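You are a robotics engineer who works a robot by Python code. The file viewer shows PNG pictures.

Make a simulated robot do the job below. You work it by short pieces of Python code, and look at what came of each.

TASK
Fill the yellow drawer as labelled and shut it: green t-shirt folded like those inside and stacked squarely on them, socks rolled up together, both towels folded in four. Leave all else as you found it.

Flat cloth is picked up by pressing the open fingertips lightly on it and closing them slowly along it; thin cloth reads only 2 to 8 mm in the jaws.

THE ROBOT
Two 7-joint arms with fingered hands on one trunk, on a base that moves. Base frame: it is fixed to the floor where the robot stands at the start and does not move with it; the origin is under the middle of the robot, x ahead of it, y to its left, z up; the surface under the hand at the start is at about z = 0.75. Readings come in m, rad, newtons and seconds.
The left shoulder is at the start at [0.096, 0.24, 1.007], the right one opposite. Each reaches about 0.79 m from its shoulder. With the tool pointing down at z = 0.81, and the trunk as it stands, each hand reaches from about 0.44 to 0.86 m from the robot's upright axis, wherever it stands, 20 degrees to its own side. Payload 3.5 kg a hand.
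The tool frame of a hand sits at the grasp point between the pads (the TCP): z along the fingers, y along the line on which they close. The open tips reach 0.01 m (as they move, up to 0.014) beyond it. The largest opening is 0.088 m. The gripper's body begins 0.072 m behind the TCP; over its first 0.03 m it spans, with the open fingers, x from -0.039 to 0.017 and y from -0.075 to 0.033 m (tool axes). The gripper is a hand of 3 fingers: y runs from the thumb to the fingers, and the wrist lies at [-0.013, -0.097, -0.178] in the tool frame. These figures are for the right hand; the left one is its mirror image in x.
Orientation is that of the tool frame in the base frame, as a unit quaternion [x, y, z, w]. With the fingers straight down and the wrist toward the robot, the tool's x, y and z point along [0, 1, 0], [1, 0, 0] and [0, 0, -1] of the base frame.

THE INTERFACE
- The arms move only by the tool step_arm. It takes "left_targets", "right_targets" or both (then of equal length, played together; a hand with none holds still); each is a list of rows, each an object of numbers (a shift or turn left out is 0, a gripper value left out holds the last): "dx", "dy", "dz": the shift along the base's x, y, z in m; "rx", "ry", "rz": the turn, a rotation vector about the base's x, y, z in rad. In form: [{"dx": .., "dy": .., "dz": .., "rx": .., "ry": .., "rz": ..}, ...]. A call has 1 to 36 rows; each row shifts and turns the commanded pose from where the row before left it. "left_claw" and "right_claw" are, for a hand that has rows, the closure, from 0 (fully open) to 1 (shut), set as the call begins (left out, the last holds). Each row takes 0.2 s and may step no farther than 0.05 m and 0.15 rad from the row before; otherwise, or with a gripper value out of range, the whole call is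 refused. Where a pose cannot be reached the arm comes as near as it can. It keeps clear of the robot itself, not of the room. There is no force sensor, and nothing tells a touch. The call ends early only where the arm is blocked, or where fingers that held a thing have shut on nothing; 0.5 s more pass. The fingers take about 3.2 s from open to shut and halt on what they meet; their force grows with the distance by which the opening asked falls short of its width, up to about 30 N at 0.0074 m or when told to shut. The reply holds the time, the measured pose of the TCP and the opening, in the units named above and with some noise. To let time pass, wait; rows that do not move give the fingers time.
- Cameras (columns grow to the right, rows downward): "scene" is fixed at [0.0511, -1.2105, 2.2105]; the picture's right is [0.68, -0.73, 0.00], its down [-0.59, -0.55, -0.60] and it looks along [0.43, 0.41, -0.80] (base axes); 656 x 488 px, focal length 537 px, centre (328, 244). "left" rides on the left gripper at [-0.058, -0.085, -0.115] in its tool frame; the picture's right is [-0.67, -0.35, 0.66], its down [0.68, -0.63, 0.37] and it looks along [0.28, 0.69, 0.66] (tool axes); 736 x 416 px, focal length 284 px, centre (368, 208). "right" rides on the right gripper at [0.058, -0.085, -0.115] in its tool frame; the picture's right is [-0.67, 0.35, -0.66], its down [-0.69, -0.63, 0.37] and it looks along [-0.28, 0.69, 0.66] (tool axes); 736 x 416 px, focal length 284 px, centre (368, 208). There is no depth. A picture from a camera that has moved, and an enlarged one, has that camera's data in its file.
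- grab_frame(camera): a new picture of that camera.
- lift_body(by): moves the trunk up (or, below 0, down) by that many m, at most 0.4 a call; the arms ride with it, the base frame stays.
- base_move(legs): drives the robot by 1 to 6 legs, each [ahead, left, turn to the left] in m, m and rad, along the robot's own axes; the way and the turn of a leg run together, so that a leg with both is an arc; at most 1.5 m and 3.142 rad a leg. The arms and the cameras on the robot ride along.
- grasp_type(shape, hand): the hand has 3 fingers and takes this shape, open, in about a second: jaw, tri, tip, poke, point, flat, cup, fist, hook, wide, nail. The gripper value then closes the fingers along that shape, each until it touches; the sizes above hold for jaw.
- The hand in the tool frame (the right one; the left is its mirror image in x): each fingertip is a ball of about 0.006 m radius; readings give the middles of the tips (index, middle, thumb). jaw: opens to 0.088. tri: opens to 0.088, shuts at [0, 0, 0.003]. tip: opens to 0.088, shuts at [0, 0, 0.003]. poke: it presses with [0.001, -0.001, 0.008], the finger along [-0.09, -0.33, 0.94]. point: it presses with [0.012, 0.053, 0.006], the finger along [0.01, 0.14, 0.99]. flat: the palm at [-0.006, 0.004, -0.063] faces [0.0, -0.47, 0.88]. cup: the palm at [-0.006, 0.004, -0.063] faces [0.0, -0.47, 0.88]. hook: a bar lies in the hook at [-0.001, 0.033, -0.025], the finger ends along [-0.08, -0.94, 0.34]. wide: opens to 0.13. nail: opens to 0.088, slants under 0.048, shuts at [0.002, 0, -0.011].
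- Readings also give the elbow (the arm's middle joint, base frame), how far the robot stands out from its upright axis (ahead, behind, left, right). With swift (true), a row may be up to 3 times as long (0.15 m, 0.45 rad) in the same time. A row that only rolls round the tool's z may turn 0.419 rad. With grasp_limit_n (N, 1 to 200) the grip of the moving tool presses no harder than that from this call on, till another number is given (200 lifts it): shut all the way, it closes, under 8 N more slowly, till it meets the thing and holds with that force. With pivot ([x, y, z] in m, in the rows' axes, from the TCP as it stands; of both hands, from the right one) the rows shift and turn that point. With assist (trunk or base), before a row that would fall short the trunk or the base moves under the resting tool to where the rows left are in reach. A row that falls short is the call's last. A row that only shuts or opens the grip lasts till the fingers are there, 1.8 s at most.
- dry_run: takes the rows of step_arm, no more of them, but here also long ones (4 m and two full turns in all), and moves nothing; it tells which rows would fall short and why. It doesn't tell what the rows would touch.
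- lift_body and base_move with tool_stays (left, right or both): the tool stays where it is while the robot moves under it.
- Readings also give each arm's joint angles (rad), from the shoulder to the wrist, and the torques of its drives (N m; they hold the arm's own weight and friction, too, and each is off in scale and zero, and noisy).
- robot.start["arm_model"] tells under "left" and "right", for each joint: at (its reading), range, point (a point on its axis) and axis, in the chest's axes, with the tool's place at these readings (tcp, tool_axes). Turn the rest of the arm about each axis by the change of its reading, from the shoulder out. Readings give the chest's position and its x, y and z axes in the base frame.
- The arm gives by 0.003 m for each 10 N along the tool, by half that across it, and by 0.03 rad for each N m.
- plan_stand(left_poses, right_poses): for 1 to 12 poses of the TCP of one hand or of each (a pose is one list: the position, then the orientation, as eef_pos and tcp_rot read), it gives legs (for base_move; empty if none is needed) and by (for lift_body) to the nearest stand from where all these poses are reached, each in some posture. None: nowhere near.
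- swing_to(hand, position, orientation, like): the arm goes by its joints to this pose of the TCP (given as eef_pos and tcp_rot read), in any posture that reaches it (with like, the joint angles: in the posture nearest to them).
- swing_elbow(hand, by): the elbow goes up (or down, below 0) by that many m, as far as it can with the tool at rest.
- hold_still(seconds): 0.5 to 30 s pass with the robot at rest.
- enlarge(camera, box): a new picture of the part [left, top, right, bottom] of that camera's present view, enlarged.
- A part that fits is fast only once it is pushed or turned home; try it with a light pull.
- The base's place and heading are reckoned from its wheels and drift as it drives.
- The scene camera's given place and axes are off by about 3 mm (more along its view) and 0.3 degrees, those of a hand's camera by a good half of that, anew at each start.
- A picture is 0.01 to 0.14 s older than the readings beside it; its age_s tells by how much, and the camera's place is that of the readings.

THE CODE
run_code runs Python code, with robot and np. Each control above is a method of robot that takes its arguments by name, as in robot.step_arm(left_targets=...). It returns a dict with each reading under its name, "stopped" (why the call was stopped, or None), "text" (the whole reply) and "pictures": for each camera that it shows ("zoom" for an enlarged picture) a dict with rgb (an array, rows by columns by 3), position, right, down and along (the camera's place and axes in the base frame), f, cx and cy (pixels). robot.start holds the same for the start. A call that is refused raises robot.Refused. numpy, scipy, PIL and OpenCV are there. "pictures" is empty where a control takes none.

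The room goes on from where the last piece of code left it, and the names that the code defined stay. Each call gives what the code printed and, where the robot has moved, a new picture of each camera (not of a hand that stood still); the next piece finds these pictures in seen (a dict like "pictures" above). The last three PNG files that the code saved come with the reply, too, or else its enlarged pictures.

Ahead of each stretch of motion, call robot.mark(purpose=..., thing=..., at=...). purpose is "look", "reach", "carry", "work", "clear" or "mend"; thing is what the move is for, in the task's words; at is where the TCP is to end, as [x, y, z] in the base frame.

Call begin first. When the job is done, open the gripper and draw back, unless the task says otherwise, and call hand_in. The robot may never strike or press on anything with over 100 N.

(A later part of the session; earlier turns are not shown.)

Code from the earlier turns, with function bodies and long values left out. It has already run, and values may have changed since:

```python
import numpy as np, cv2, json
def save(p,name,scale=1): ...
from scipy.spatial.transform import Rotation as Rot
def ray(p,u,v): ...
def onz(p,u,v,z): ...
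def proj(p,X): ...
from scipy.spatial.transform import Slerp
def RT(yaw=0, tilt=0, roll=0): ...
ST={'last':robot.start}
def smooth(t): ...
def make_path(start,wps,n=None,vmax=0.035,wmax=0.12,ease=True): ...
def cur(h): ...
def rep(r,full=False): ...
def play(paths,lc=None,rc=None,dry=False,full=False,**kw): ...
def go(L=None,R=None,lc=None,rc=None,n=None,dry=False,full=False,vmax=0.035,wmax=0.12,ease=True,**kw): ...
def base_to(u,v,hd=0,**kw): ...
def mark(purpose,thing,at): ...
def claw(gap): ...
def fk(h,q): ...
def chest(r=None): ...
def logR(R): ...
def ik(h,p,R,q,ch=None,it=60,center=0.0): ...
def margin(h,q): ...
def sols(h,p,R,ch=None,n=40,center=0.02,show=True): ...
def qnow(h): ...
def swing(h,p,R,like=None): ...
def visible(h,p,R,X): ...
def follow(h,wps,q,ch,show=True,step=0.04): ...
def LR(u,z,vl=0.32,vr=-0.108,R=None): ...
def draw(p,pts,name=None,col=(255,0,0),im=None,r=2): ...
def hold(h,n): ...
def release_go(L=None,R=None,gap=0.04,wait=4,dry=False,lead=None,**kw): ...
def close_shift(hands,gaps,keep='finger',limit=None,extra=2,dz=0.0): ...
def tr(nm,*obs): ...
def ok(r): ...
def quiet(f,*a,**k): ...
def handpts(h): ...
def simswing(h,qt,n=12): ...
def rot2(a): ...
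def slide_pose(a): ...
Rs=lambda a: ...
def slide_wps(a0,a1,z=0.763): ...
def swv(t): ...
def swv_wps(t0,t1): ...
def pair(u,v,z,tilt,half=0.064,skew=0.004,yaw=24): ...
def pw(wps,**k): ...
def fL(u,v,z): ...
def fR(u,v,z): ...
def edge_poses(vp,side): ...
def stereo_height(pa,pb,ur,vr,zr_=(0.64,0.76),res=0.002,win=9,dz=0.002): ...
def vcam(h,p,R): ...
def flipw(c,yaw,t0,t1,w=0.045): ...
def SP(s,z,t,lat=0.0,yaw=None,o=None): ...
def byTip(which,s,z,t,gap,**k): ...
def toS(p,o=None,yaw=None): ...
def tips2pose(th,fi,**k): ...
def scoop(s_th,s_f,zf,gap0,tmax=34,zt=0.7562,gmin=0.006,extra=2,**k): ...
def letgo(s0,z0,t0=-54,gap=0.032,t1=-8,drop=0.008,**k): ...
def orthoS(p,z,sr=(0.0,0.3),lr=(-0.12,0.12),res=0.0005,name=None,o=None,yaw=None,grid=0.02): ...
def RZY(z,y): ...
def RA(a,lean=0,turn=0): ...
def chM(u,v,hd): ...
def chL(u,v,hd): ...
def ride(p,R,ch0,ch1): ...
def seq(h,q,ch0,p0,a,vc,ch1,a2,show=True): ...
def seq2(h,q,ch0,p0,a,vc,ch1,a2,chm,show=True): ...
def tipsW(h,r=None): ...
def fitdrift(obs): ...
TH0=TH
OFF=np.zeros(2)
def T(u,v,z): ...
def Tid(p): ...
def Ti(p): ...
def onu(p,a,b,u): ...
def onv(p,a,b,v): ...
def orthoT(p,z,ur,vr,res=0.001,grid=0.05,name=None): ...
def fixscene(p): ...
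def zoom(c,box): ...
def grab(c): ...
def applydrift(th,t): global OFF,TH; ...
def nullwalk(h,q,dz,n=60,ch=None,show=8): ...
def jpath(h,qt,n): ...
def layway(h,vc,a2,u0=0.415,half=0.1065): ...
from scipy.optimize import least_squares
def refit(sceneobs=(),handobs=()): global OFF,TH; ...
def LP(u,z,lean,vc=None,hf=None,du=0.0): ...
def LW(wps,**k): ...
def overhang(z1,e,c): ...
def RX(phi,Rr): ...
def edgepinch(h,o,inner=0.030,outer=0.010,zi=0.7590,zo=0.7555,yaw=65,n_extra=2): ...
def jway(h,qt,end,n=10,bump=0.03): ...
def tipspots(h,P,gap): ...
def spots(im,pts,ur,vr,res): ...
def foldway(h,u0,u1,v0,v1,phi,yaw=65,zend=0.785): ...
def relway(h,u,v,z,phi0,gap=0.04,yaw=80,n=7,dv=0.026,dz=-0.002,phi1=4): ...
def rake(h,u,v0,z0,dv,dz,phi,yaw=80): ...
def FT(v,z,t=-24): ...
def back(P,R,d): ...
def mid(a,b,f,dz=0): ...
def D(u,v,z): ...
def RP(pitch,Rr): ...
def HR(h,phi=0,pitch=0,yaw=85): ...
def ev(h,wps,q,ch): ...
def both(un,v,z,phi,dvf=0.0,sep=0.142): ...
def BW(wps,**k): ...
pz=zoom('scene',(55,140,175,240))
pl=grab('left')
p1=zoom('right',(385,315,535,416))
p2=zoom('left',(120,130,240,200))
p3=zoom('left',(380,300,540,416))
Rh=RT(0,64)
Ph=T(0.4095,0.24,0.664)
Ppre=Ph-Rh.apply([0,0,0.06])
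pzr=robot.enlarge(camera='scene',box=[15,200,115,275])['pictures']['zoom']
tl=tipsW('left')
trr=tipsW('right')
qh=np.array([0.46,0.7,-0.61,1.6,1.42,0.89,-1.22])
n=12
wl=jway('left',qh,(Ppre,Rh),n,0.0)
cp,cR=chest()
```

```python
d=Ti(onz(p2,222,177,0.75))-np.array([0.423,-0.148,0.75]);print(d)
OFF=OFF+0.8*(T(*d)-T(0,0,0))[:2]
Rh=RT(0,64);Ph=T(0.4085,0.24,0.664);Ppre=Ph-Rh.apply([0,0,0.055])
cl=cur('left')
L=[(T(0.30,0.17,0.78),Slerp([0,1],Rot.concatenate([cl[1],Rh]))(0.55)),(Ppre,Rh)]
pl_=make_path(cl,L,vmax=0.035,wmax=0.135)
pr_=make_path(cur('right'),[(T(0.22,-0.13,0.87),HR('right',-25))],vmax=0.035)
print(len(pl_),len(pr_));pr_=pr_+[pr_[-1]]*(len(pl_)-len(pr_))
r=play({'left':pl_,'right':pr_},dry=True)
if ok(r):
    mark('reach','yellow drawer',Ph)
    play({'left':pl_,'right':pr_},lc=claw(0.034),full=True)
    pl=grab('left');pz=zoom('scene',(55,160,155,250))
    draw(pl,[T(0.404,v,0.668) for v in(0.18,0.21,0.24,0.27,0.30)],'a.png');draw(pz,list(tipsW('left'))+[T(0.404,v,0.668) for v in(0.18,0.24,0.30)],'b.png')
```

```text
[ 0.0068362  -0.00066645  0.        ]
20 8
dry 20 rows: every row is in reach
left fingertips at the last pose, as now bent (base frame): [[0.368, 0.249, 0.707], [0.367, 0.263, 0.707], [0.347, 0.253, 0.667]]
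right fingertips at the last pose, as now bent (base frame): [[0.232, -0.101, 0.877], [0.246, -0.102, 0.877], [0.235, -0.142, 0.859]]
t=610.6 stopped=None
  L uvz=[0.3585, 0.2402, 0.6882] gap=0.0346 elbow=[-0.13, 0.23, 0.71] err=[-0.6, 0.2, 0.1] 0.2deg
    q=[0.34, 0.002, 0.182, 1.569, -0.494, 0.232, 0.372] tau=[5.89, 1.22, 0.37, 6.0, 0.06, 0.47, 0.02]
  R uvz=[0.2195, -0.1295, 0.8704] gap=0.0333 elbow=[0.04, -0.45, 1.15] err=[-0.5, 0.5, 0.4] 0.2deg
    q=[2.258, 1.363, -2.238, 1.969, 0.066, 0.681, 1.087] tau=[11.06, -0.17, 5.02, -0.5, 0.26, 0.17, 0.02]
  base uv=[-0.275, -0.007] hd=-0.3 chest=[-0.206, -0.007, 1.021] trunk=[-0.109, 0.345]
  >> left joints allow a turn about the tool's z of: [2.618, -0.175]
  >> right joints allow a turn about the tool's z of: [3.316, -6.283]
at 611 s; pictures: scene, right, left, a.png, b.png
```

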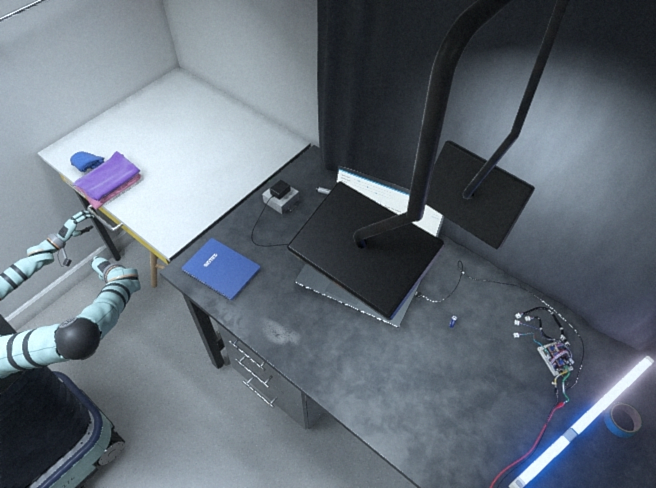

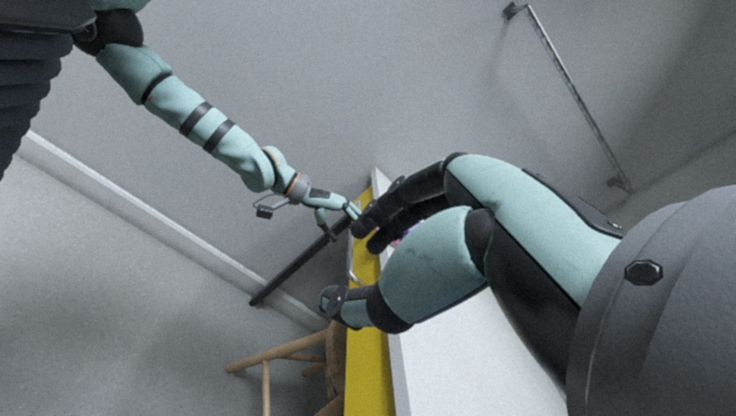

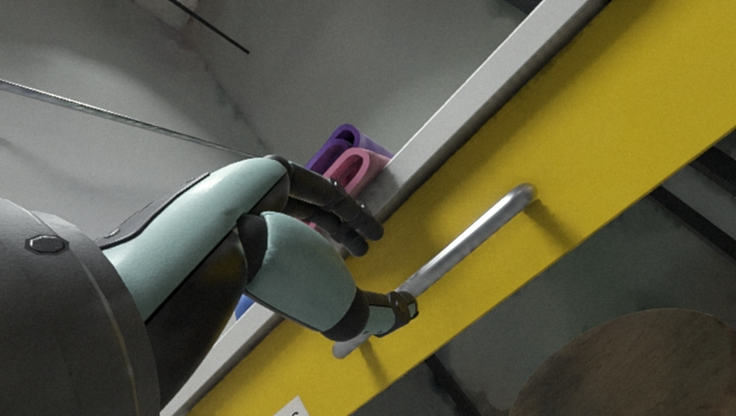

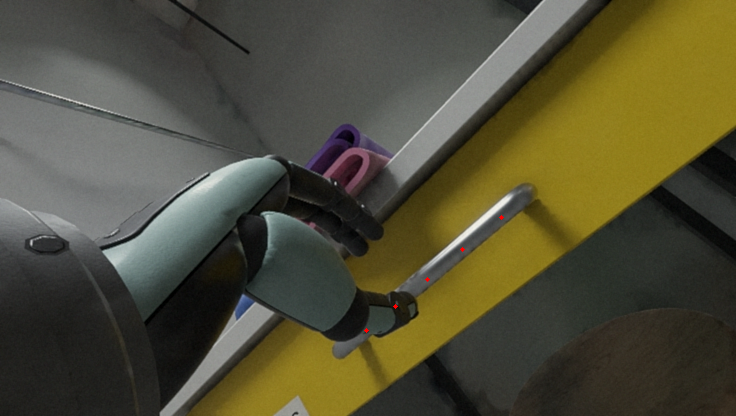

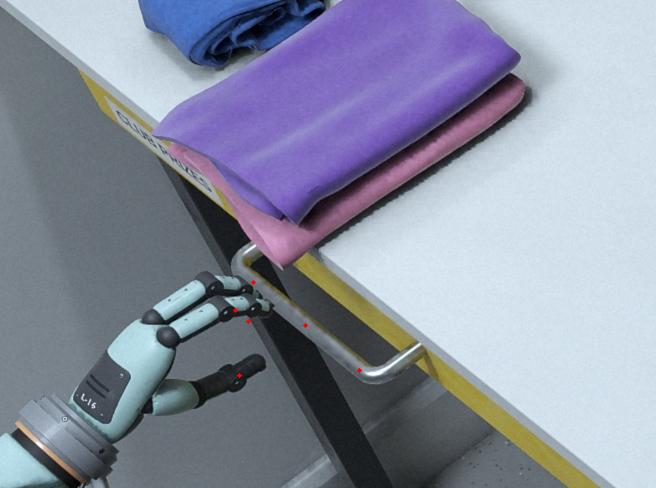

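```python
pzr=robot.enlarge(camera='scene',box=[65,200,115,238])['pictures']['zoom']
tl=tipsW('left');save(pzr,'a.png');print(np.round(proj(fixscene(pzr),tl)))
plz=zoom('left',(380,160,560,320));save(plz,'b.png')
```

```text
[[330. 246.]
 [301. 220.]
 [309. 373.]]
at 611 s; pictures: a.png, b.png
```

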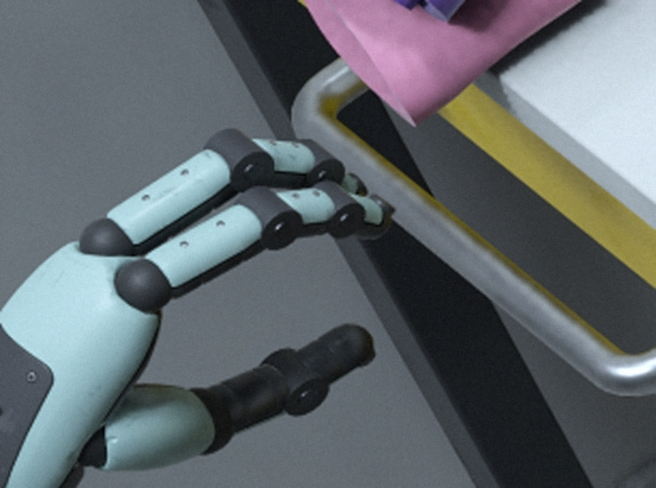

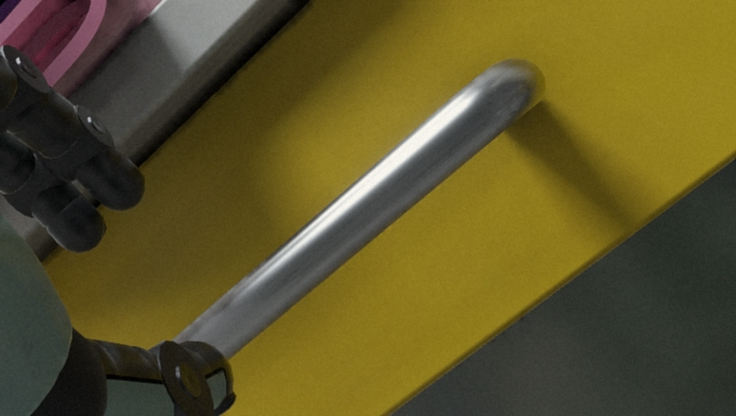

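```python
refit(sceneobs=[(pzr,(372,219),tl[0]),(pzr,(347,192),tl[1]),(pzr,(353,345),tl[2])],handobs=[(p2,(222,177),(0.423,-0.148,0.75))])
pzs=fixscene(pzr)
def barfit(obs):
    def res(x):
        out=[]
        for p,xy in obs:
            o,d=ray(p,*xy);o=Ti(o);d=Tid(d);n=np.cross(d,[0,1,0]);n/=np.linalg.norm(n);out.append(n@(np.array([x[0],0,x[1]])-o))
        return out
    s=least_squares(res,[0.4,0.668]);return s.x,np.round(res(s.x),4)
print(barfit([(plz,(330,250)),(plz,(440,155)),(p3,(330,180)),(p3,(400,246)),(pzs,(450,250)),(pzs,(540,322))]))
print('hand only',barfit([(plz,(330,250)),(plz,(440,155)),(p3,(330,180)),(p3,(400,246))]))
print('table top edge',barfit([(pl,(480,67)),(p3,(80,240))]))
rep(ST['last']);
```

```text
TH-TH0 1.94 deg OFF [ 0.0053 -0.018 ] res mm [0.5 0.6 0.9 1.7]
(array([0.4057457 , 0.66875725]), array([ 0.0016,  0.0011, -0.0034, -0.0043,  0.0036,  0.003 ]))
hand only (array([0.41127721, 0.66755551]), array([ 0.0002, -0.0002,  0.0004, -0.0004]))
table top edge (array([0.42871921, 0.75108829]), array([-0.,  0.]))
t=610.6 stopped=None
  L uvz=[0.3725, 0.2402, 0.6882] gap=0.0346 elbow=[-0.12, 0.25, 0.71] err=[-0.6, 0.2, 0.1] 0.2deg
  R uvz=[0.2203, -0.1242, 0.8704] gap=0.0333 elbow=[0.02, -0.44, 1.15] err=[-0.5, 0.6, 0.4] 0.2deg
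  base uv=[-0.27, 0.016] hd=-2.4 chest=[-0.2, 0.013, 1.021] trunk=[-0.109, 0.345]
  >> left joints allow a turn about the tool's z of: [2.618, -0.175]
  >> right joints allow a turn about the tool's z of: [3.316, -6.283]
at 611 s; pictures: none, as the robot has not moved
```

```python
for dth in(-0.12,0.4,0.9):
    TH=TH0+np.radians(dth)
    def res(x):
        global OFF
        OFF=np.array(x);out=[]
        for a,X in zip([(372,219),(347,192),(353,345)],tl):
            o,d=ray(fixscene(pzr),*a);w=X-o;out+=list(w-d*(w@d))
        return np.array(out)
    s=least_squares(res,[0,0],x_scale=0.01);res(s.x);pzs=fixscene(pzr)
    print(dth,np.round(OFF,4),'bar hand',barfit([(plz,(330,250)),(plz,(440,155)),(p3,(330,180)),(p3,(400,246))]),'scene',np.round(Ti(onz(pzs,450,250,0.668)),4),np.round(Ti(onz(pzs,540,322,0.668)),4),
      'edge',barfit([(pl,(480,67)),(p3,(80,240))])[0],'corner',np.round(Ti(onz(p2,222,177,0.75)),4),'scene edge',np.round(Ti(onz(pzs,620,173,0.75)),4))
```

```text
-0.12 [-0.0043 -0.0043] bar hand (array([0.40994819, 0.66748444]), array([ 0.0002, -0.0002, -0.0001,  0.0001])) scene [0.4022 0.2456 0.668 ] [0.4028 0.2036 0.668 ] edge [0.43151711 0.75040241] corner [ 0.4383 -0.1491  0.75  ] scene edge [0.4267 0.1552 0.75  ]
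0.4 [-0.0019 -0.0076] bar hand (array([0.41027638, 0.66750226]), array([ 0.0002, -0.0002,  0.0001, -0.0001])) scene [0.4022 0.2456 0.668 ] [0.4028 0.2036 0.668 ] edge [0.43080836 0.75057522] corner [ 0.4348 -0.1496  0.75  ] scene edge [0.4267 0.1552 0.75  ]
0.9 [ 0.0004 -0.0108] bar hand (array([0.41058903, 0.66751947]), array([ 0.0002, -0.0002,  0.0002, -0.0002])) scene [0.4022 0.2456 0.668 ] [0.4028 0.2036 0.668 ] edge [0.43012099 0.75074154] corner [ 0.4314 -0.1501  0.75  ] scene edge [0.4267 0.1552 0.75  ]
at 611 s; pictures: none, as the robot has not moved
```

```python
TH=TH0+np.radians(0.4);OFF=np.array([0.0011,-0.0074])
print(barfit([(plz,(330,250)),(plz,(440,155)),(p3,(330,180)),(p3,(400,246))]))
Rh=RT(0,64);Ph=T(0.4105,0.243,0.6645)
mark('reach','yellow drawer',Ph)
go(L=[(Ph,Rh)],vmax=0.016,full=True)
plz2=zoom('left',(300,170,500,370));save(plz2,'a.png')
pz=zoom('scene',(70,195,125,238));save(pz,'b.png')
```

```text
(array([0.40728377, 0.66750226]), array([ 0.0002, -0.0002,  0.0001, -0.0001]))
t=611.9 stopped=None
  L uvz=[0.41, 0.2429, 0.6645] gap=0.0346 elbow=[-0.08, 0.23, 0.72] err=[-0.5, -0.1, 0.0] 0.1deg
    q=[0.494, -0.007, 0.274, 1.318, -0.513, 0.367, 0.276] tau=[7.37, 0.83, -0.02, 6.14, 0.07, 0.41, 0.08]
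  R uvz=[0.2271, -0.1291, 0.8704] gap=0.0333 elbow=[0.04, -0.45, 1.15] err=[-0.5, 0.5, 0.4] 0.2deg
    q=[2.258, 1.363, -2.238, 1.97, 0.066, 0.681, 1.089] tau=[11.06, 0.76, 5.14, -0.59, 0.29, 0.27, 0.0]
  base uv=[-0.266, -0.002] hd=-0.8 chest=[-0.197, -0.003, 1.021] trunk=[-0.109, 0.345]
  >> left joints allow a turn about the tool's z of: [2.269, -0.349]
at 612 s; pictures: scene, left, a.png, b.png
```

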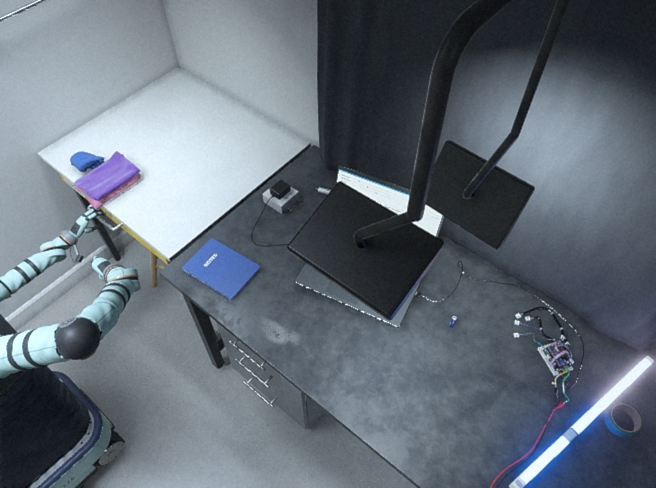

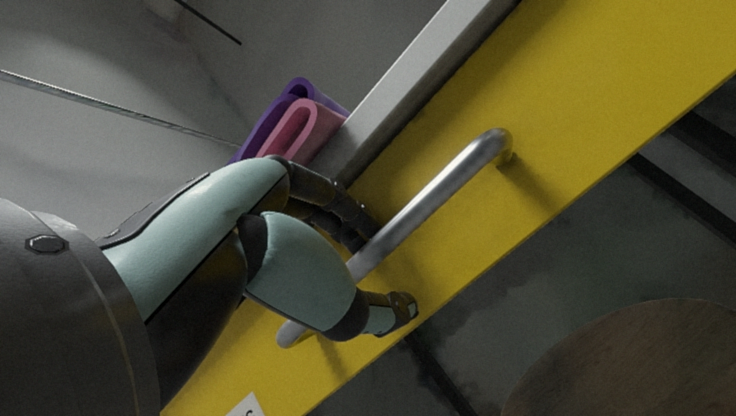

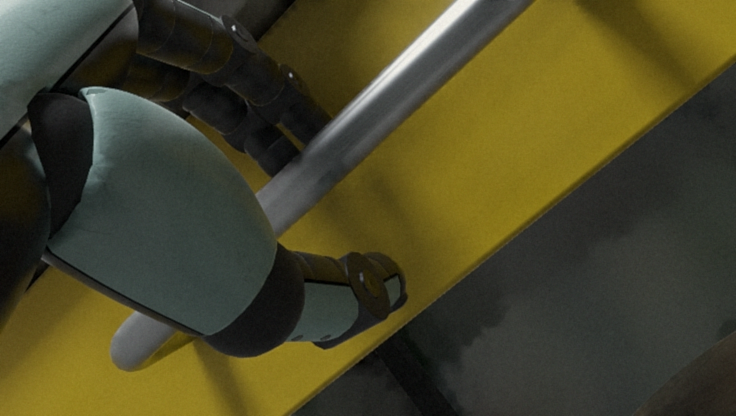

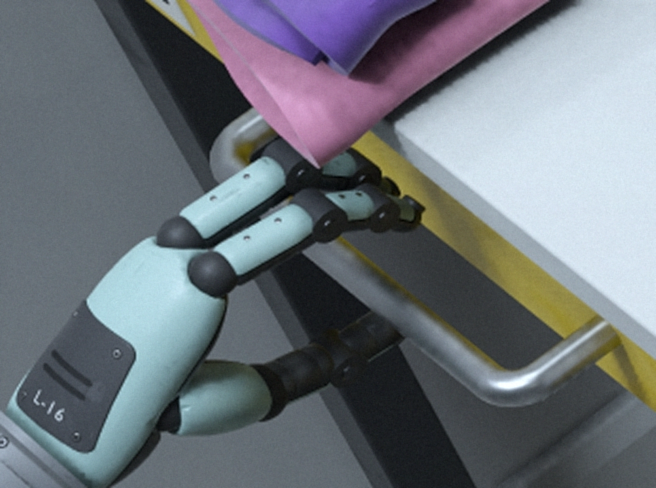

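```python
r=play({'left':[cur('left')]*6},lc=1,grasp_limit_n=200)
print(r['left_fingertips'])
Pend=T(0.074,0.243,0.6645)
d=go(L=[(Pend,Rh)],dry=True,vmax=0.025)
if ok(d) and r['left_finger_gap']>0.005:
    mark('work','yellow drawer',Pend)
    go(L=[(Pend,Rh)],vmax=0.025,full=True)
    pz=zoom('scene',(0,140,180,330));save(pz,'a.png')
```

```text
t=614.6 stopped=None
  L uvz=[0.4108, 0.2432, 0.6618] gap=0.0005 elbow=[-0.07, 0.23, 0.72] err=[0.3, 0.2, -2.7] 0.4deg
  R uvz=[0.2279, -0.1287, 0.8703] gap=0.0333 elbow=[0.04, -0.45, 1.15] err=[0.2, 0.9, 0.3] 0.2deg
  base uv=[-0.266, -0.002] hd=-0.8 chest=[-0.195, -0.003, 1.02] trunk=[-0.109, 0.345]
  >> left joints allow a turn about the tool's z of: [2.269, -0.349]
[[-0.005, 0.0035, 0.0021], [0.008, -0.0007, 0.0017], [-0.0001, -0.0007, -0.0004]]
dry 16 rows: every row is in reach
left fingertips at the last pose, as now bent (base frame): [[0.064, 0.235, 0.667], [0.06, 0.248, 0.664], [0.059, 0.24, 0.664]]
at 615 s; pictures: scene, left
```

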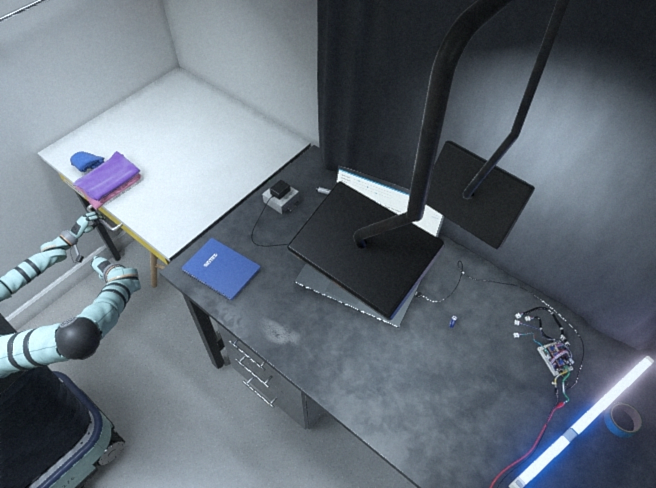

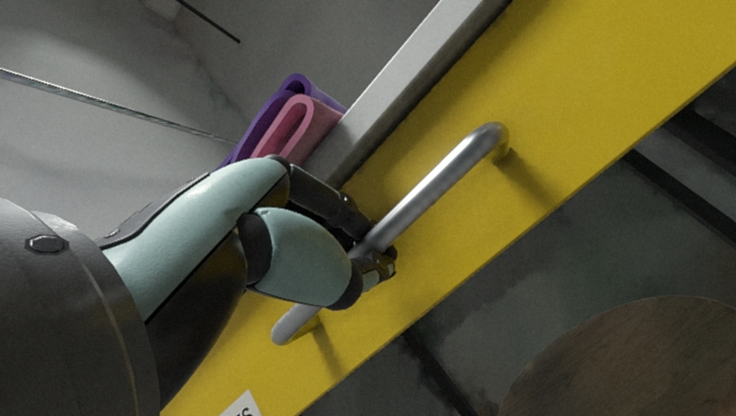

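```python
Pend=T(0.078,0.243,0.664)
mark('work','yellow drawer',Pend)
go(L=[(Pend,Rh)],vmax=0.025,full=True)
pz=zoom('scene',(0,140,180,330));save(pz,'a.png')
```

```text
t=618.3 stopped=None
  L uvz=[0.079, 0.2415, 0.6629] gap=0.0000 elbow=[-0.38, 0.23, 0.8] err=[1.0, -1.5, -1.1] 0.2deg
    q=[-0.562, -0.005, -0.061, 2.012, -0.326, 0.707, -0.005] tau=[-4.74, 1.26, 3.04, 11.19, 0.99, 3.03, 0.02]
  R uvz=[0.2276, -0.1291, 0.87] gap=0.0333 elbow=[0.04, -0.45, 1.15] err=[0.0, 0.5, 0.0] 0.2deg
    q=[2.257, 1.361, -2.238, 1.965, 0.066, 0.682, 1.087] tau=[10.27, -0.14, 5.01, -0.91, 0.29, 0.26, 0.01]
  base uv=[-0.266, -0.002] hd=-0.8 chest=[-0.197, -0.003, 1.021] trunk=[-0.109, 0.345]
  >> left joints allow a turn about the tool's z of: [2.269, -0.175]
at 618 s; pictures: scene, left, a.png
```

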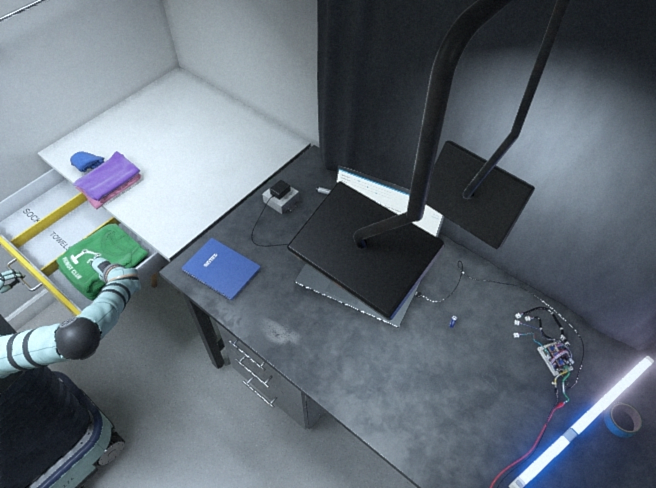

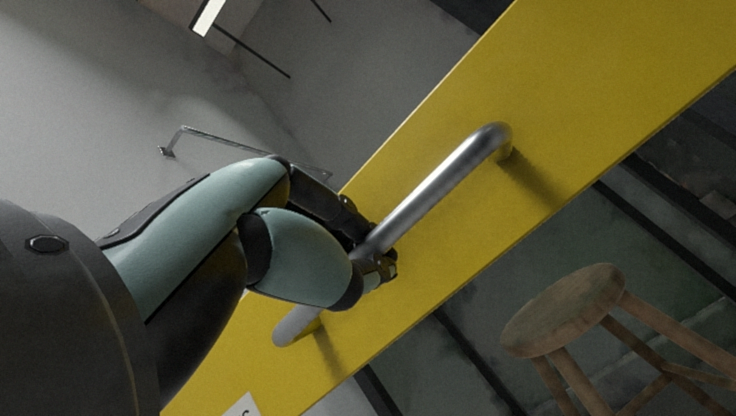

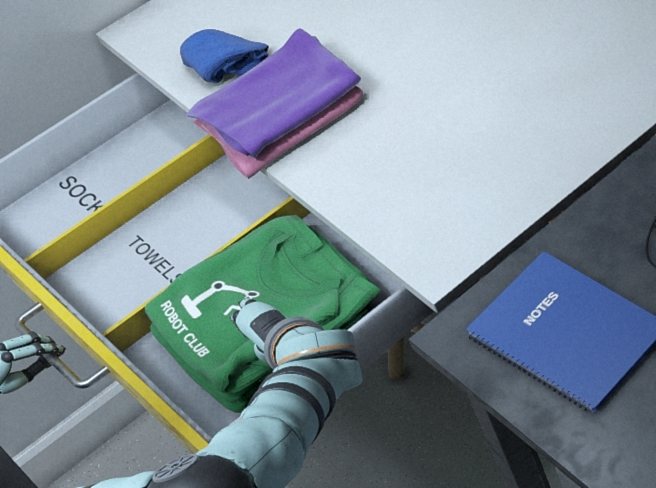

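```python
pz=zoom('scene',(55,135,155,215))
a=orthoT(pz,0.775,(0.36,0.68),(0.16,0.54),res=0.0005,name='a.png')
pz2=zoom('scene',(0,160,170,320))
b=orthoT(pz2,0.69,(0.04,0.48),(-0.10,0.60),res=0.001,name='b.png')
pre=(T(0.50,0.437,0.845),RT(0,12))
wp=[(Pend-Rh.apply([0,0,0.04]),Rh),(T(0.045,0.29,0.76),RT(0,56)),(T(0.14,0.36,0.83),RT(0,40)),(T(0.34,0.425,0.86),RT(0,22)),pre,(T(0.513,0.435,0.7635),RT(0,8))]
o=follow('left',[(tuple(Ti(cur('left')[0])),cur('left')[1])]+[(tuple(Ti(p)),R_) for p,R_ in wp],qnow('left'),chest())
r=go(L=wp,dry=True)
```

```text
l [0.08 0.24 0.66] e=0.000 m=0.48 [-0.55  0.08 -0.11  2.01 -0.14  0.7  -0.16] elb [-0.38  0.25  0.79] wr [-0.12  0.26  0.65]
l [0.04 0.24 0.68] e=0.000 m=0.43 [-0.68  0.11 -0.14  2.08 -0.14  0.76 -0.19] elb [-0.4   0.25  0.83] wr [-0.16  0.26  0.67]
l [0.05 0.29 0.76] e=0.000 m=0.05 [-0.81  0.24  0.02  2.46  0.11  0.32  0.01] elb [-0.43  0.29  0.87] wr [-0.16  0.3   0.78]
l [0.14 0.36 0.83] e=0.027 m=0.03 [-1.12  1.58  0.59  2.48 -0.62 -0.96  2.54] elb [-0.21  0.53  1.08] wr [-0.04  0.39  0.89]
l [0.34 0.43 0.86] e=0.000 m=0.03 [-0.69  2.07  0.62  1.8   0.6  -0.35  1.65] elb [-0.06  0.5   1.12] wr [0.18 0.44 0.99]
l [0.5  0.44 0.84] e=0.055 m=0.03 [-1.12  2.54  0.94  1.02 -1.01  0.33  2.97] elb [0.05 0.42 1.1 ] wr [0.32 0.44 1.01]
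l [0.51 0.44 0.76] e=0.137 m=0.03 [-1.12  2.54  0.81  1.14 -1.1   0.19  2.97] elb [0.05 0.42 1.09] wr [0.3  0.44 0.96]
dry 24 rows: left hand would fall short: row 6, 7, 8, 9, 10, 11, 12 (row 6: joint 4 at its end (1 is at the shoulder); short by 0.005 m and 0.017 rad; another posture of the arm reaches the last pose; with assist the robot looks for a place from which the rows are in reach)
left fingertips at the last pose, as now bent (base frame): [[0.49, 0.453, 0.763], [0.484, 0.467, 0.764], [0.484, 0.457, 0.763]]
at 618 s; pictures: scene, a.png, b.png
```

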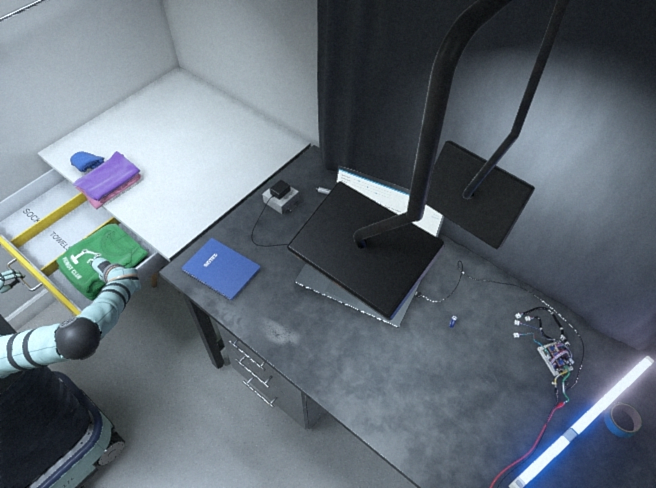

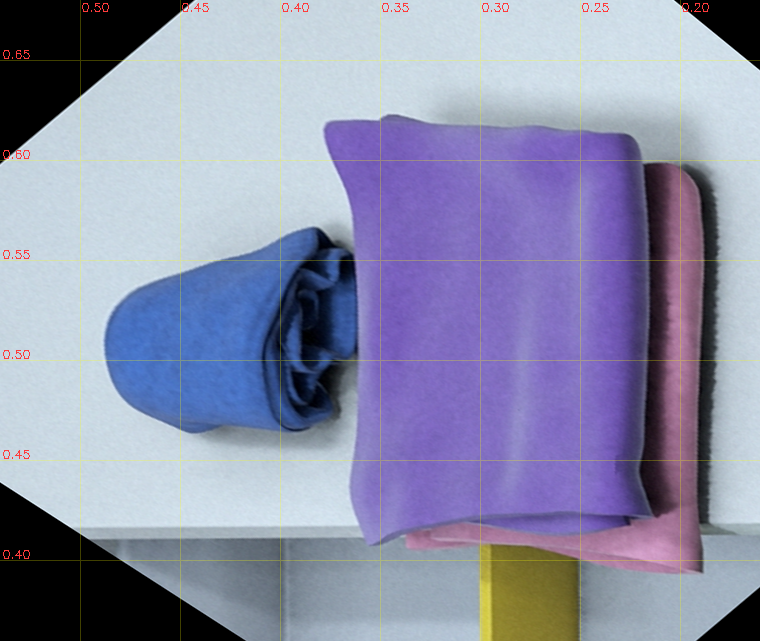

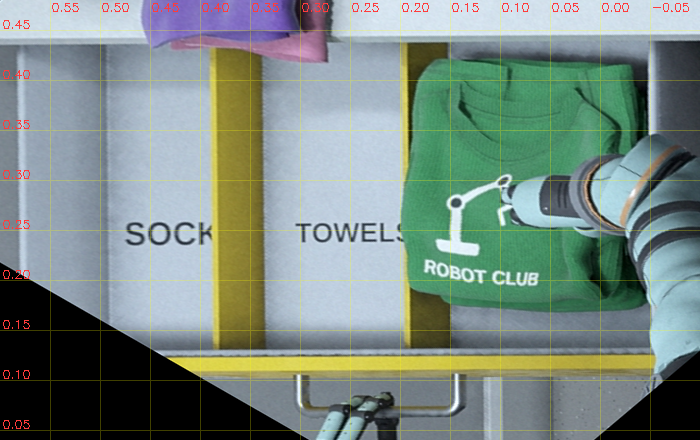

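```python
pre=(T(0.50,0.437,0.85),RT(0,12))
wp=[(Pend-Rh.apply([0,0,0.04]),Rh),(T(0.045,0.31,0.775),RT(0,78)),(T(0.15,0.39,0.815),RT(0,72)),(T(0.29,0.425,0.835),RT(0,50)),pre,(T(0.513,0.435,0.7635),RT(0,8))]
o=follow('left',[(tuple(Ti(cur('left')[0])),cur('left')[1])]+[(tuple(Ti(p)),R_) for p,R_ in wp],qnow('left'),chest())
r=go(L=wp,dry=True)
```

```text
l [0.08 0.24 0.66] e=0.000 m=0.48 [-0.55  0.08 -0.11  2.01 -0.14  0.7  -0.16] elb [-0.38  0.25  0.79] wr [-0.12  0.26  0.65]
l [0.04 0.24 0.68] e=0.000 m=0.43 [-0.68  0.11 -0.14  2.08 -0.14  0.76 -0.19] elb [-0.4   0.25  0.83] wr [-0.16  0.26  0.67]
l [0.04 0.31 0.78] e=0.000 m=0.30 [-0.7   0.24  0.04  2.21 -0.03  0.91 -0.14] elb [-0.41  0.3   0.84] wr [-0.15  0.32  0.72]
l [0.15 0.39 0.82] e=0.000 m=0.26 [-0.41  0.44  0.31  2.22  0.34  0.39  0.07] elb [-0.33  0.37  0.8 ] wr [-0.05  0.4   0.78]
l [0.29 0.43 0.84] e=0.000 m=0.29 [ 0.05  0.74  0.38  2.07  0.69 -0.49  0.38] elb [-0.18  0.45  0.79] wr [0.09 0.44 0.88]
l [0.5  0.44 0.85] e=0.000 m=0.53 [ 1.22  0.95 -0.25  0.92  1.26 -1.17  0.27] elb [0.09 0.42 0.94] wr [0.37 0.45 1.  ]
l [0.51 0.44 0.76] e=0.000 m=0.53 [ 1.29  0.81 -0.28  0.57  1.23 -0.99  0.02] elb [0.11 0.38 0.93] wr [0.39 0.45 0.93]
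dry 25 rows: every row is in reach
left fingertips at the last pose, as now bent (base frame): [[0.49, 0.453, 0.763], [0.484, 0.467, 0.764], [0.484, 0.457, 0.763]]
at 618 s; pictures: scene
```

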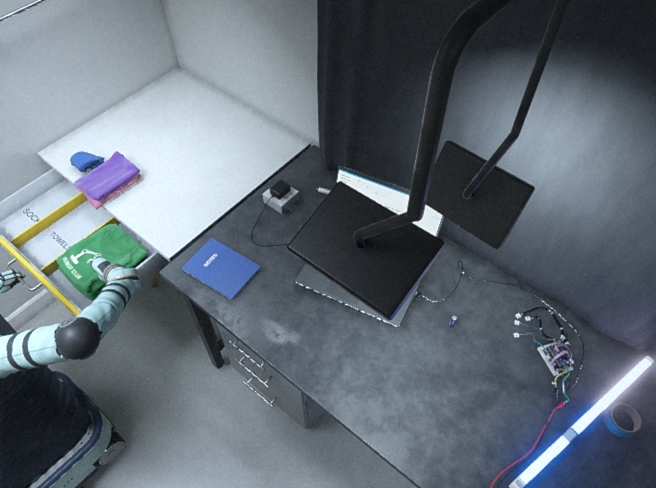

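```python
p0,_=cur('left')
rel=[(p0,Rh)]*4+[(p0-Rh.apply([0,0,d]),Rh) for d in(0.006,0.016,0.028,0.04)]
rest=make_path(rel[-1],[(T(0.04,0.31,0.778),RT(0,78)),(T(0.15,0.39,0.82),RT(0,72)),(T(0.29,0.425,0.84),RT(0,50)),pre],vmax=0.036,wmax=0.13)
r=play({'left':rel+rest},dry=True)
if ok(r):
    mark('clear','yellow drawer',rel[-1][0])
    play({'left':rel},lc=0,grasp_limit_n=1)
    mark('reach','socks',T(0.513,0.435,0.7635))
    play({'left':rest},full=True)
    pl=grab('left');pz=zoom('scene',(45,115,145,215));save(pz,'a.png')
    G=(T(0.509,0.44,0.7635),RT(0,8))
    a=orthoT(pl,0.772,(0.38,0.66),(0.26,0.56),res=0.0005,name='b.png')
```

```text
dry 28 rows: every row is in reach
left fingertips at the last pose, as now bent (base frame): [[0.477, 0.455, 0.849], [0.47, 0.468, 0.85], [0.471, 0.458, 0.849]]
t=625.3 stopped=None
  L uvz=[0.0416, 0.2433, 0.683] gap=0.0822 elbow=[-0.41, 0.24, 0.83] err=[-0.4, 0.3, 1.5] 0.2deg
  R uvz=[0.2277, -0.1288, 0.8702] gap=0.0333 elbow=[0.04, -0.45, 1.14] err=[0.0, 0.8, 0.2] 0.2deg
  base uv=[-0.266, -0.002] hd=-0.8 chest=[-0.198, -0.003, 1.02] trunk=[-0.109, 0.345]
  >> left joints allow a turn about the tool's z of: [1.92, 0.0]
t=630.2 stopped=None
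  L uvz=[0.4997, 0.4375, 0.8505] gap=0.0822 elbow=[0.09, 0.42, 0.93] err=[-0.3, 0.5, 0.5] 0.3deg
    q=[1.196, 0.935, -0.164, 0.97, 1.225, -1.227, 0.295] tau=[13.5, 8.22, 3.94, 4.43, -0.05, 0.38, 0.06]
  R uvz=[0.2278, -0.1282, 0.8703] gap=0.0333 elbow=[0.04, -0.45, 1.15] err=[0.2, 1.4, 0.3] 0.2deg
    q=[2.264, 1.365, -2.239, 1.972, 0.065, 0.679, 1.091] tau=[10.85, 0.14, 5.28, -0.66, 0.24, 0.19, 0.02]
  base uv=[-0.266, -0.002] hd=-0.8 chest=[-0.195, -0.002, 1.02] trunk=[-0.109, 0.345]
  >> left joints allow a turn about the tool's z of: [0.524, -1.396]
at 630 s; pictures: scene, left, a.png, b.png
```

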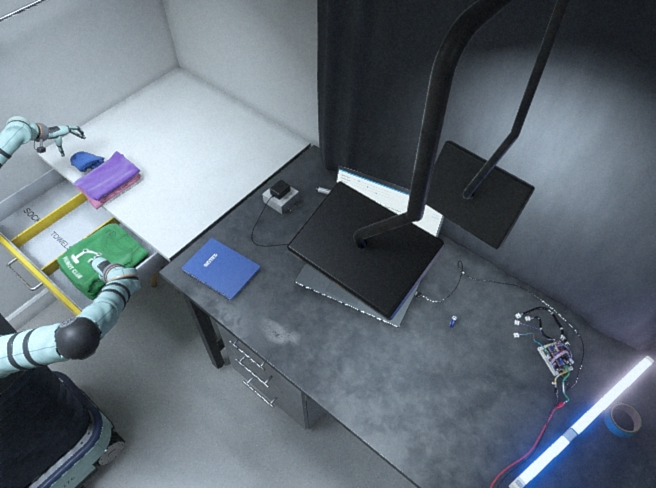

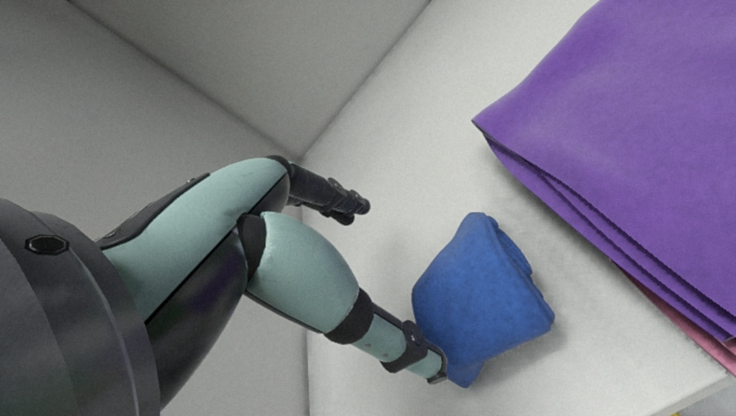

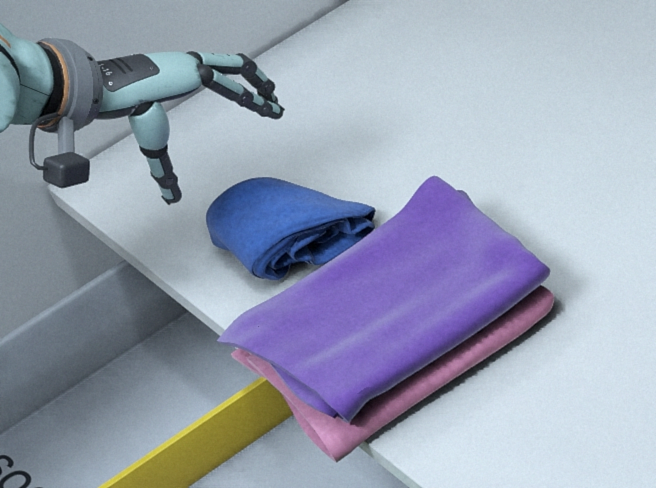

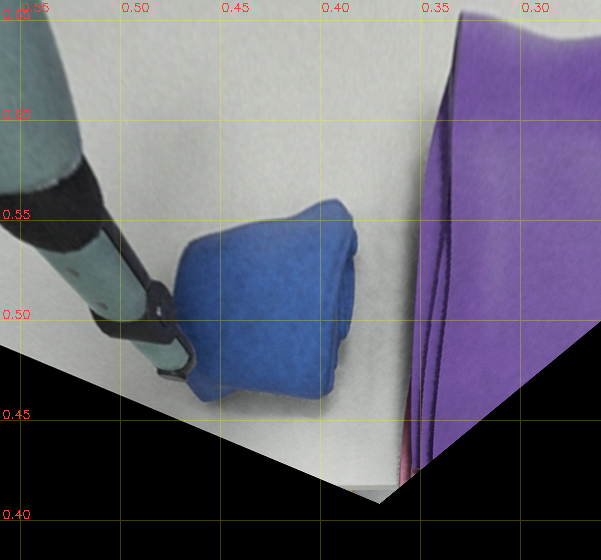

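```python
print(ST['last']['left_fingertips'])
G=(T(0.5065,0.433,0.7640),RT(0,5))
wp=[(T(0.505,0.434,0.81),RT(0,6)),G]
r=go(L=wp,dry=True,vmax=0.02)
if ok(r):
    mark('reach','socks',G[0])
    go(L=wp,vmax=0.02,full=True)
    pz=zoom('scene',(55,130,125,190));save(pz,'a.png')
```

```text
[[-0.0054, 0.0465, 0.0032], [0.0089, 0.0504, 0.0025], [0.0006, -0.0498, 0.001]]
dry 5 rows: every row is in reach
left fingertips at the last pose, as now bent (base frame): [[0.526, 0.454, 0.766], [0.529, 0.468, 0.766], [0.43, 0.453, 0.759]]
t=632.2 stopped=None
  L uvz=[0.5058, 0.4331, 0.7648] gap=0.0822 elbow=[0.11, 0.38, 0.93] err=[-0.7, 0.1, 0.8] 0.3deg
    q=[1.267, 0.815, -0.218, 0.654, 1.187, -1.126, 0.113] tau=[14.47, 7.88, 2.88, 4.35, 0.07, 0.34, 0.03]
  R uvz=[0.2277, -0.1282, 0.8704] gap=0.0333 elbow=[0.04, -0.45, 1.15] err=[0.1, 1.4, 0.4] 0.2deg
    q=[2.264, 1.367, -2.239, 1.974, 0.065, 0.679, 1.091] tau=[10.86, 0.32, 5.29, -0.55, 0.29, 0.2, -0.01]
  base uv=[-0.266, -0.002] hd=-0.8 chest=[-0.195, -0.002, 1.02] trunk=[-0.109, 0.345]
  >> left joints allow a turn about the tool's z of: [0.175, -1.047]
at 632 s; pictures: scene, left, a.png
```

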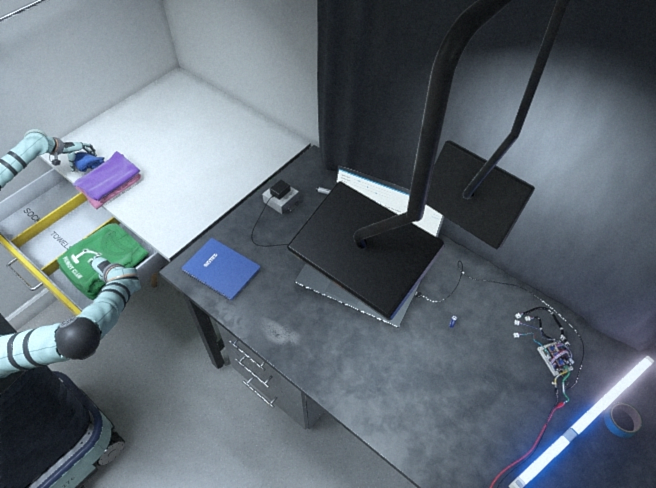

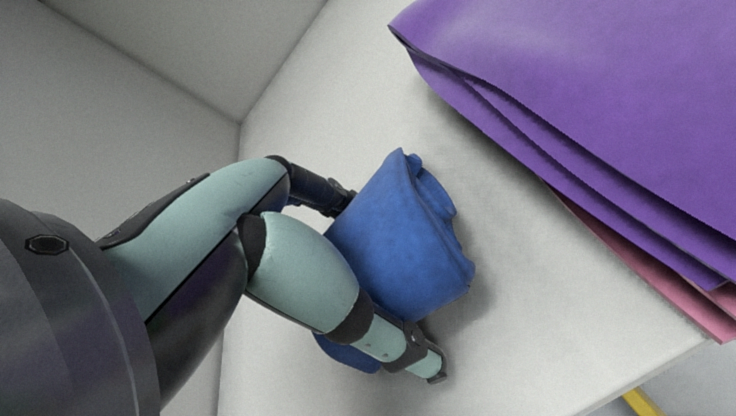

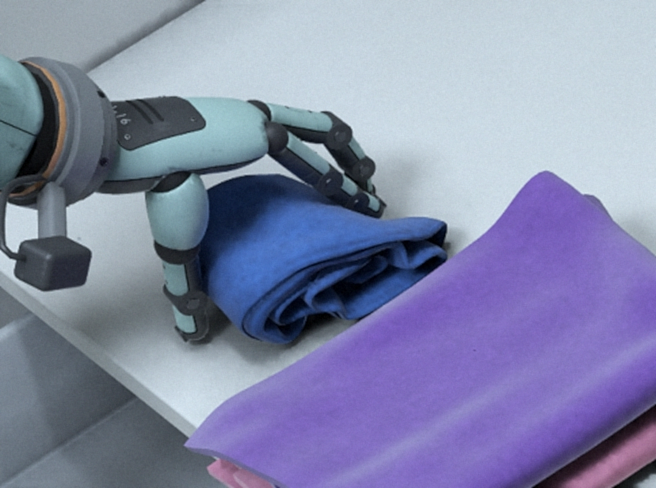

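```python
r=play({'left':[cur('left')]*10},lc=claw(0.04),grasp_limit_n=3)
print(r['left_fingertips'])
up=[(T(0.503,0.435,0.80),RT(0,5)),(T(0.46,0.452,0.825),RT(0,6))]
dn=[(T(0.36,0.467,0.815),RT(0,7)),(T(0.305,0.468,0.74),RT(0,8)),(T(0.30,0.468,0.659),RT(0,8))]
o=follow('left',[(tuple(Ti(cur('left')[0])),cur('left')[1])]+[(tuple(Ti(p)),R_) for p,R_ in up+dn],qnow('left'),chest())
d=go(L=up+dn,dry=True,vmax=0.022)
pz=zoom('scene',(55,130,125,190));save(pz,'a.png')
```

```text
t=635.5 stopped=None
  L uvz=[0.5058, 0.4331, 0.7647] gap=0.0281 elbow=[0.11, 0.38, 0.93] err=[-0.7, 0.1, 0.7] 0.4deg
  R uvz=[0.2277, -0.1282, 0.8704] gap=0.0333 elbow=[0.04, -0.45, 1.15] err=[0.1, 1.4, 0.4] 0.2deg
  base uv=[-0.266, -0.002] hd=-0.8 chest=[-0.195, -0.002, 1.02] trunk=[-0.109, 0.345]
  >> left joints allow a turn about the tool's z of: [0.175, -1.047]
[[-0.0056, 0.0224, 0.0041], [0.0087, 0.021, 0.0028], [-0.0007, -0.0211, 0.0037]]
l [0.51 0.43 0.76] e=0.000 m=0.56 [ 1.29  0.8  -0.21  0.59  1.17 -1.09  0.07] elb [0.12 0.38 0.93] wr [0.39 0.45 0.93]
l [0.5  0.44 0.8 ] e=0.000 m=0.66 [ 1.29  0.84 -0.2   0.69  1.19 -1.21  0.16] elb [0.11 0.39 0.94] wr [0.39 0.45 0.97]
l [0.46 0.45 0.82] e=0.000 m=0.86 [ 1.09  0.97 -0.12  1.05  1.29 -1.35  0.34] elb [0.07 0.43 0.92] wr [0.35 0.46 0.99]
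l [0.36 0.47 0.82] e=0.000 m=0.96 [ 0.62  1.14  0.07  1.55  1.4  -1.35  0.53] elb [-0.03  0.49  0.9 ] wr [0.24 0.48 0.98]
l [0.3  0.47 0.74] e=0.000 m=0.81 [ 0.31  1.06  0.17  1.71  1.26 -1.16  0.48] elb [-0.1   0.49  0.86] wr [0.18 0.48 0.9 ]
l [0.3  0.47 0.66] e=0.000 m=0.84 [ 0.29  0.92  0.1   1.59  1.12 -0.98  0.33] elb [-0.11  0.47  0.82] wr [0.18 0.48 0.82]
dry 20 rows: every row is in reach
left fingertips at the last pose, as now bent (base frame): [[0.293, 0.474, 0.659], [0.291, 0.488, 0.66], [0.251, 0.477, 0.654]]
at 636 s; pictures: scene, left, a.png
```

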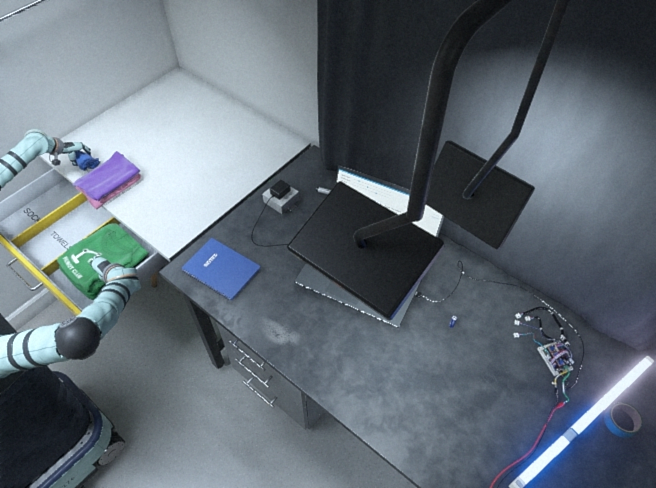

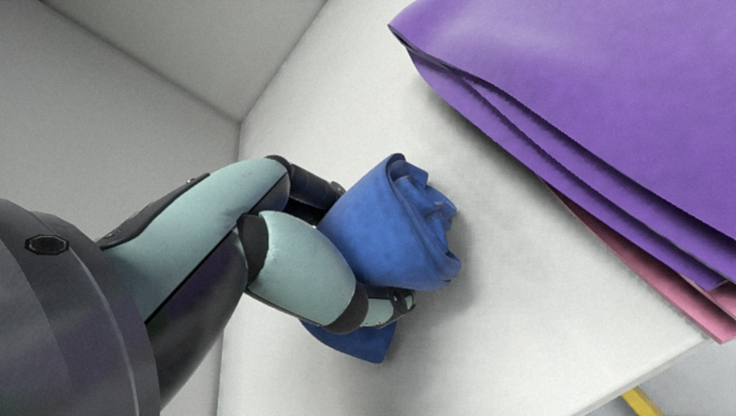

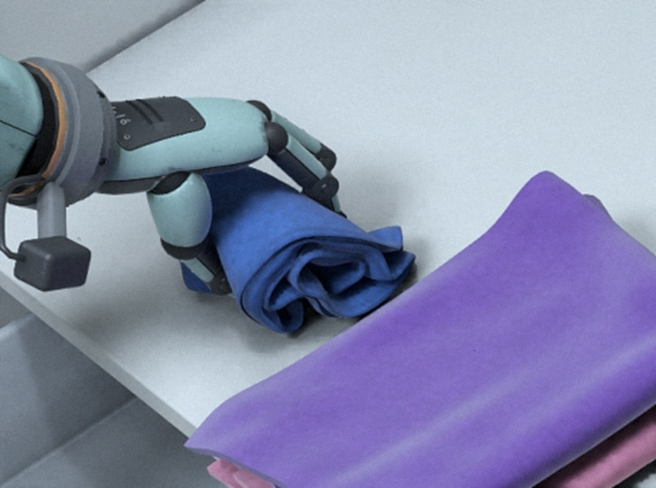

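```python
mark('carry','socks',T(0.30,0.468,0.659))
go(L=up+[dn[0],(T(0.312,0.468,0.725),RT(0,8))],vmax=0.024,full=True)
pz=zoom('scene',(0,140,100,240));save(pz,'a.png')
pr=zoom('right',(200,100,400,250));save(pr,'b.png')
```

```text
t=640.3 stopped=None
  L uvz=[0.311, 0.4692, 0.7256] gap=0.0239 elbow=[-0.1, 0.49, 0.86] err=[-1.0, 1.2, 0.6] 0.2deg
    q=[0.326, 1.04, 0.143, 1.681, 1.234, -1.14, 0.464] tau=[6.11, 10.48, 5.54, 3.05, -0.07, 0.36, 0.03]
  R uvz=[0.2276, -0.1278, 0.8704] gap=0.0333 elbow=[0.04, -0.45, 1.15] err=[0.0, 1.8, 0.4] 0.2deg
    q=[2.262, 1.363, -2.239, 1.969, 0.065, 0.681, 1.091] tau=[10.72, 0.32, 5.29, -0.67, 0.27, 0.24, -0.01]
  base uv=[-0.266, -0.002] hd=-0.8 chest=[-0.196, -0.002, 1.02] trunk=[-0.109, 0.345]
  >> left joints allow a turn about the tool's z of: [4.189, -2.793]
at 640 s; pictures: scene, left, a.png, b.png
```

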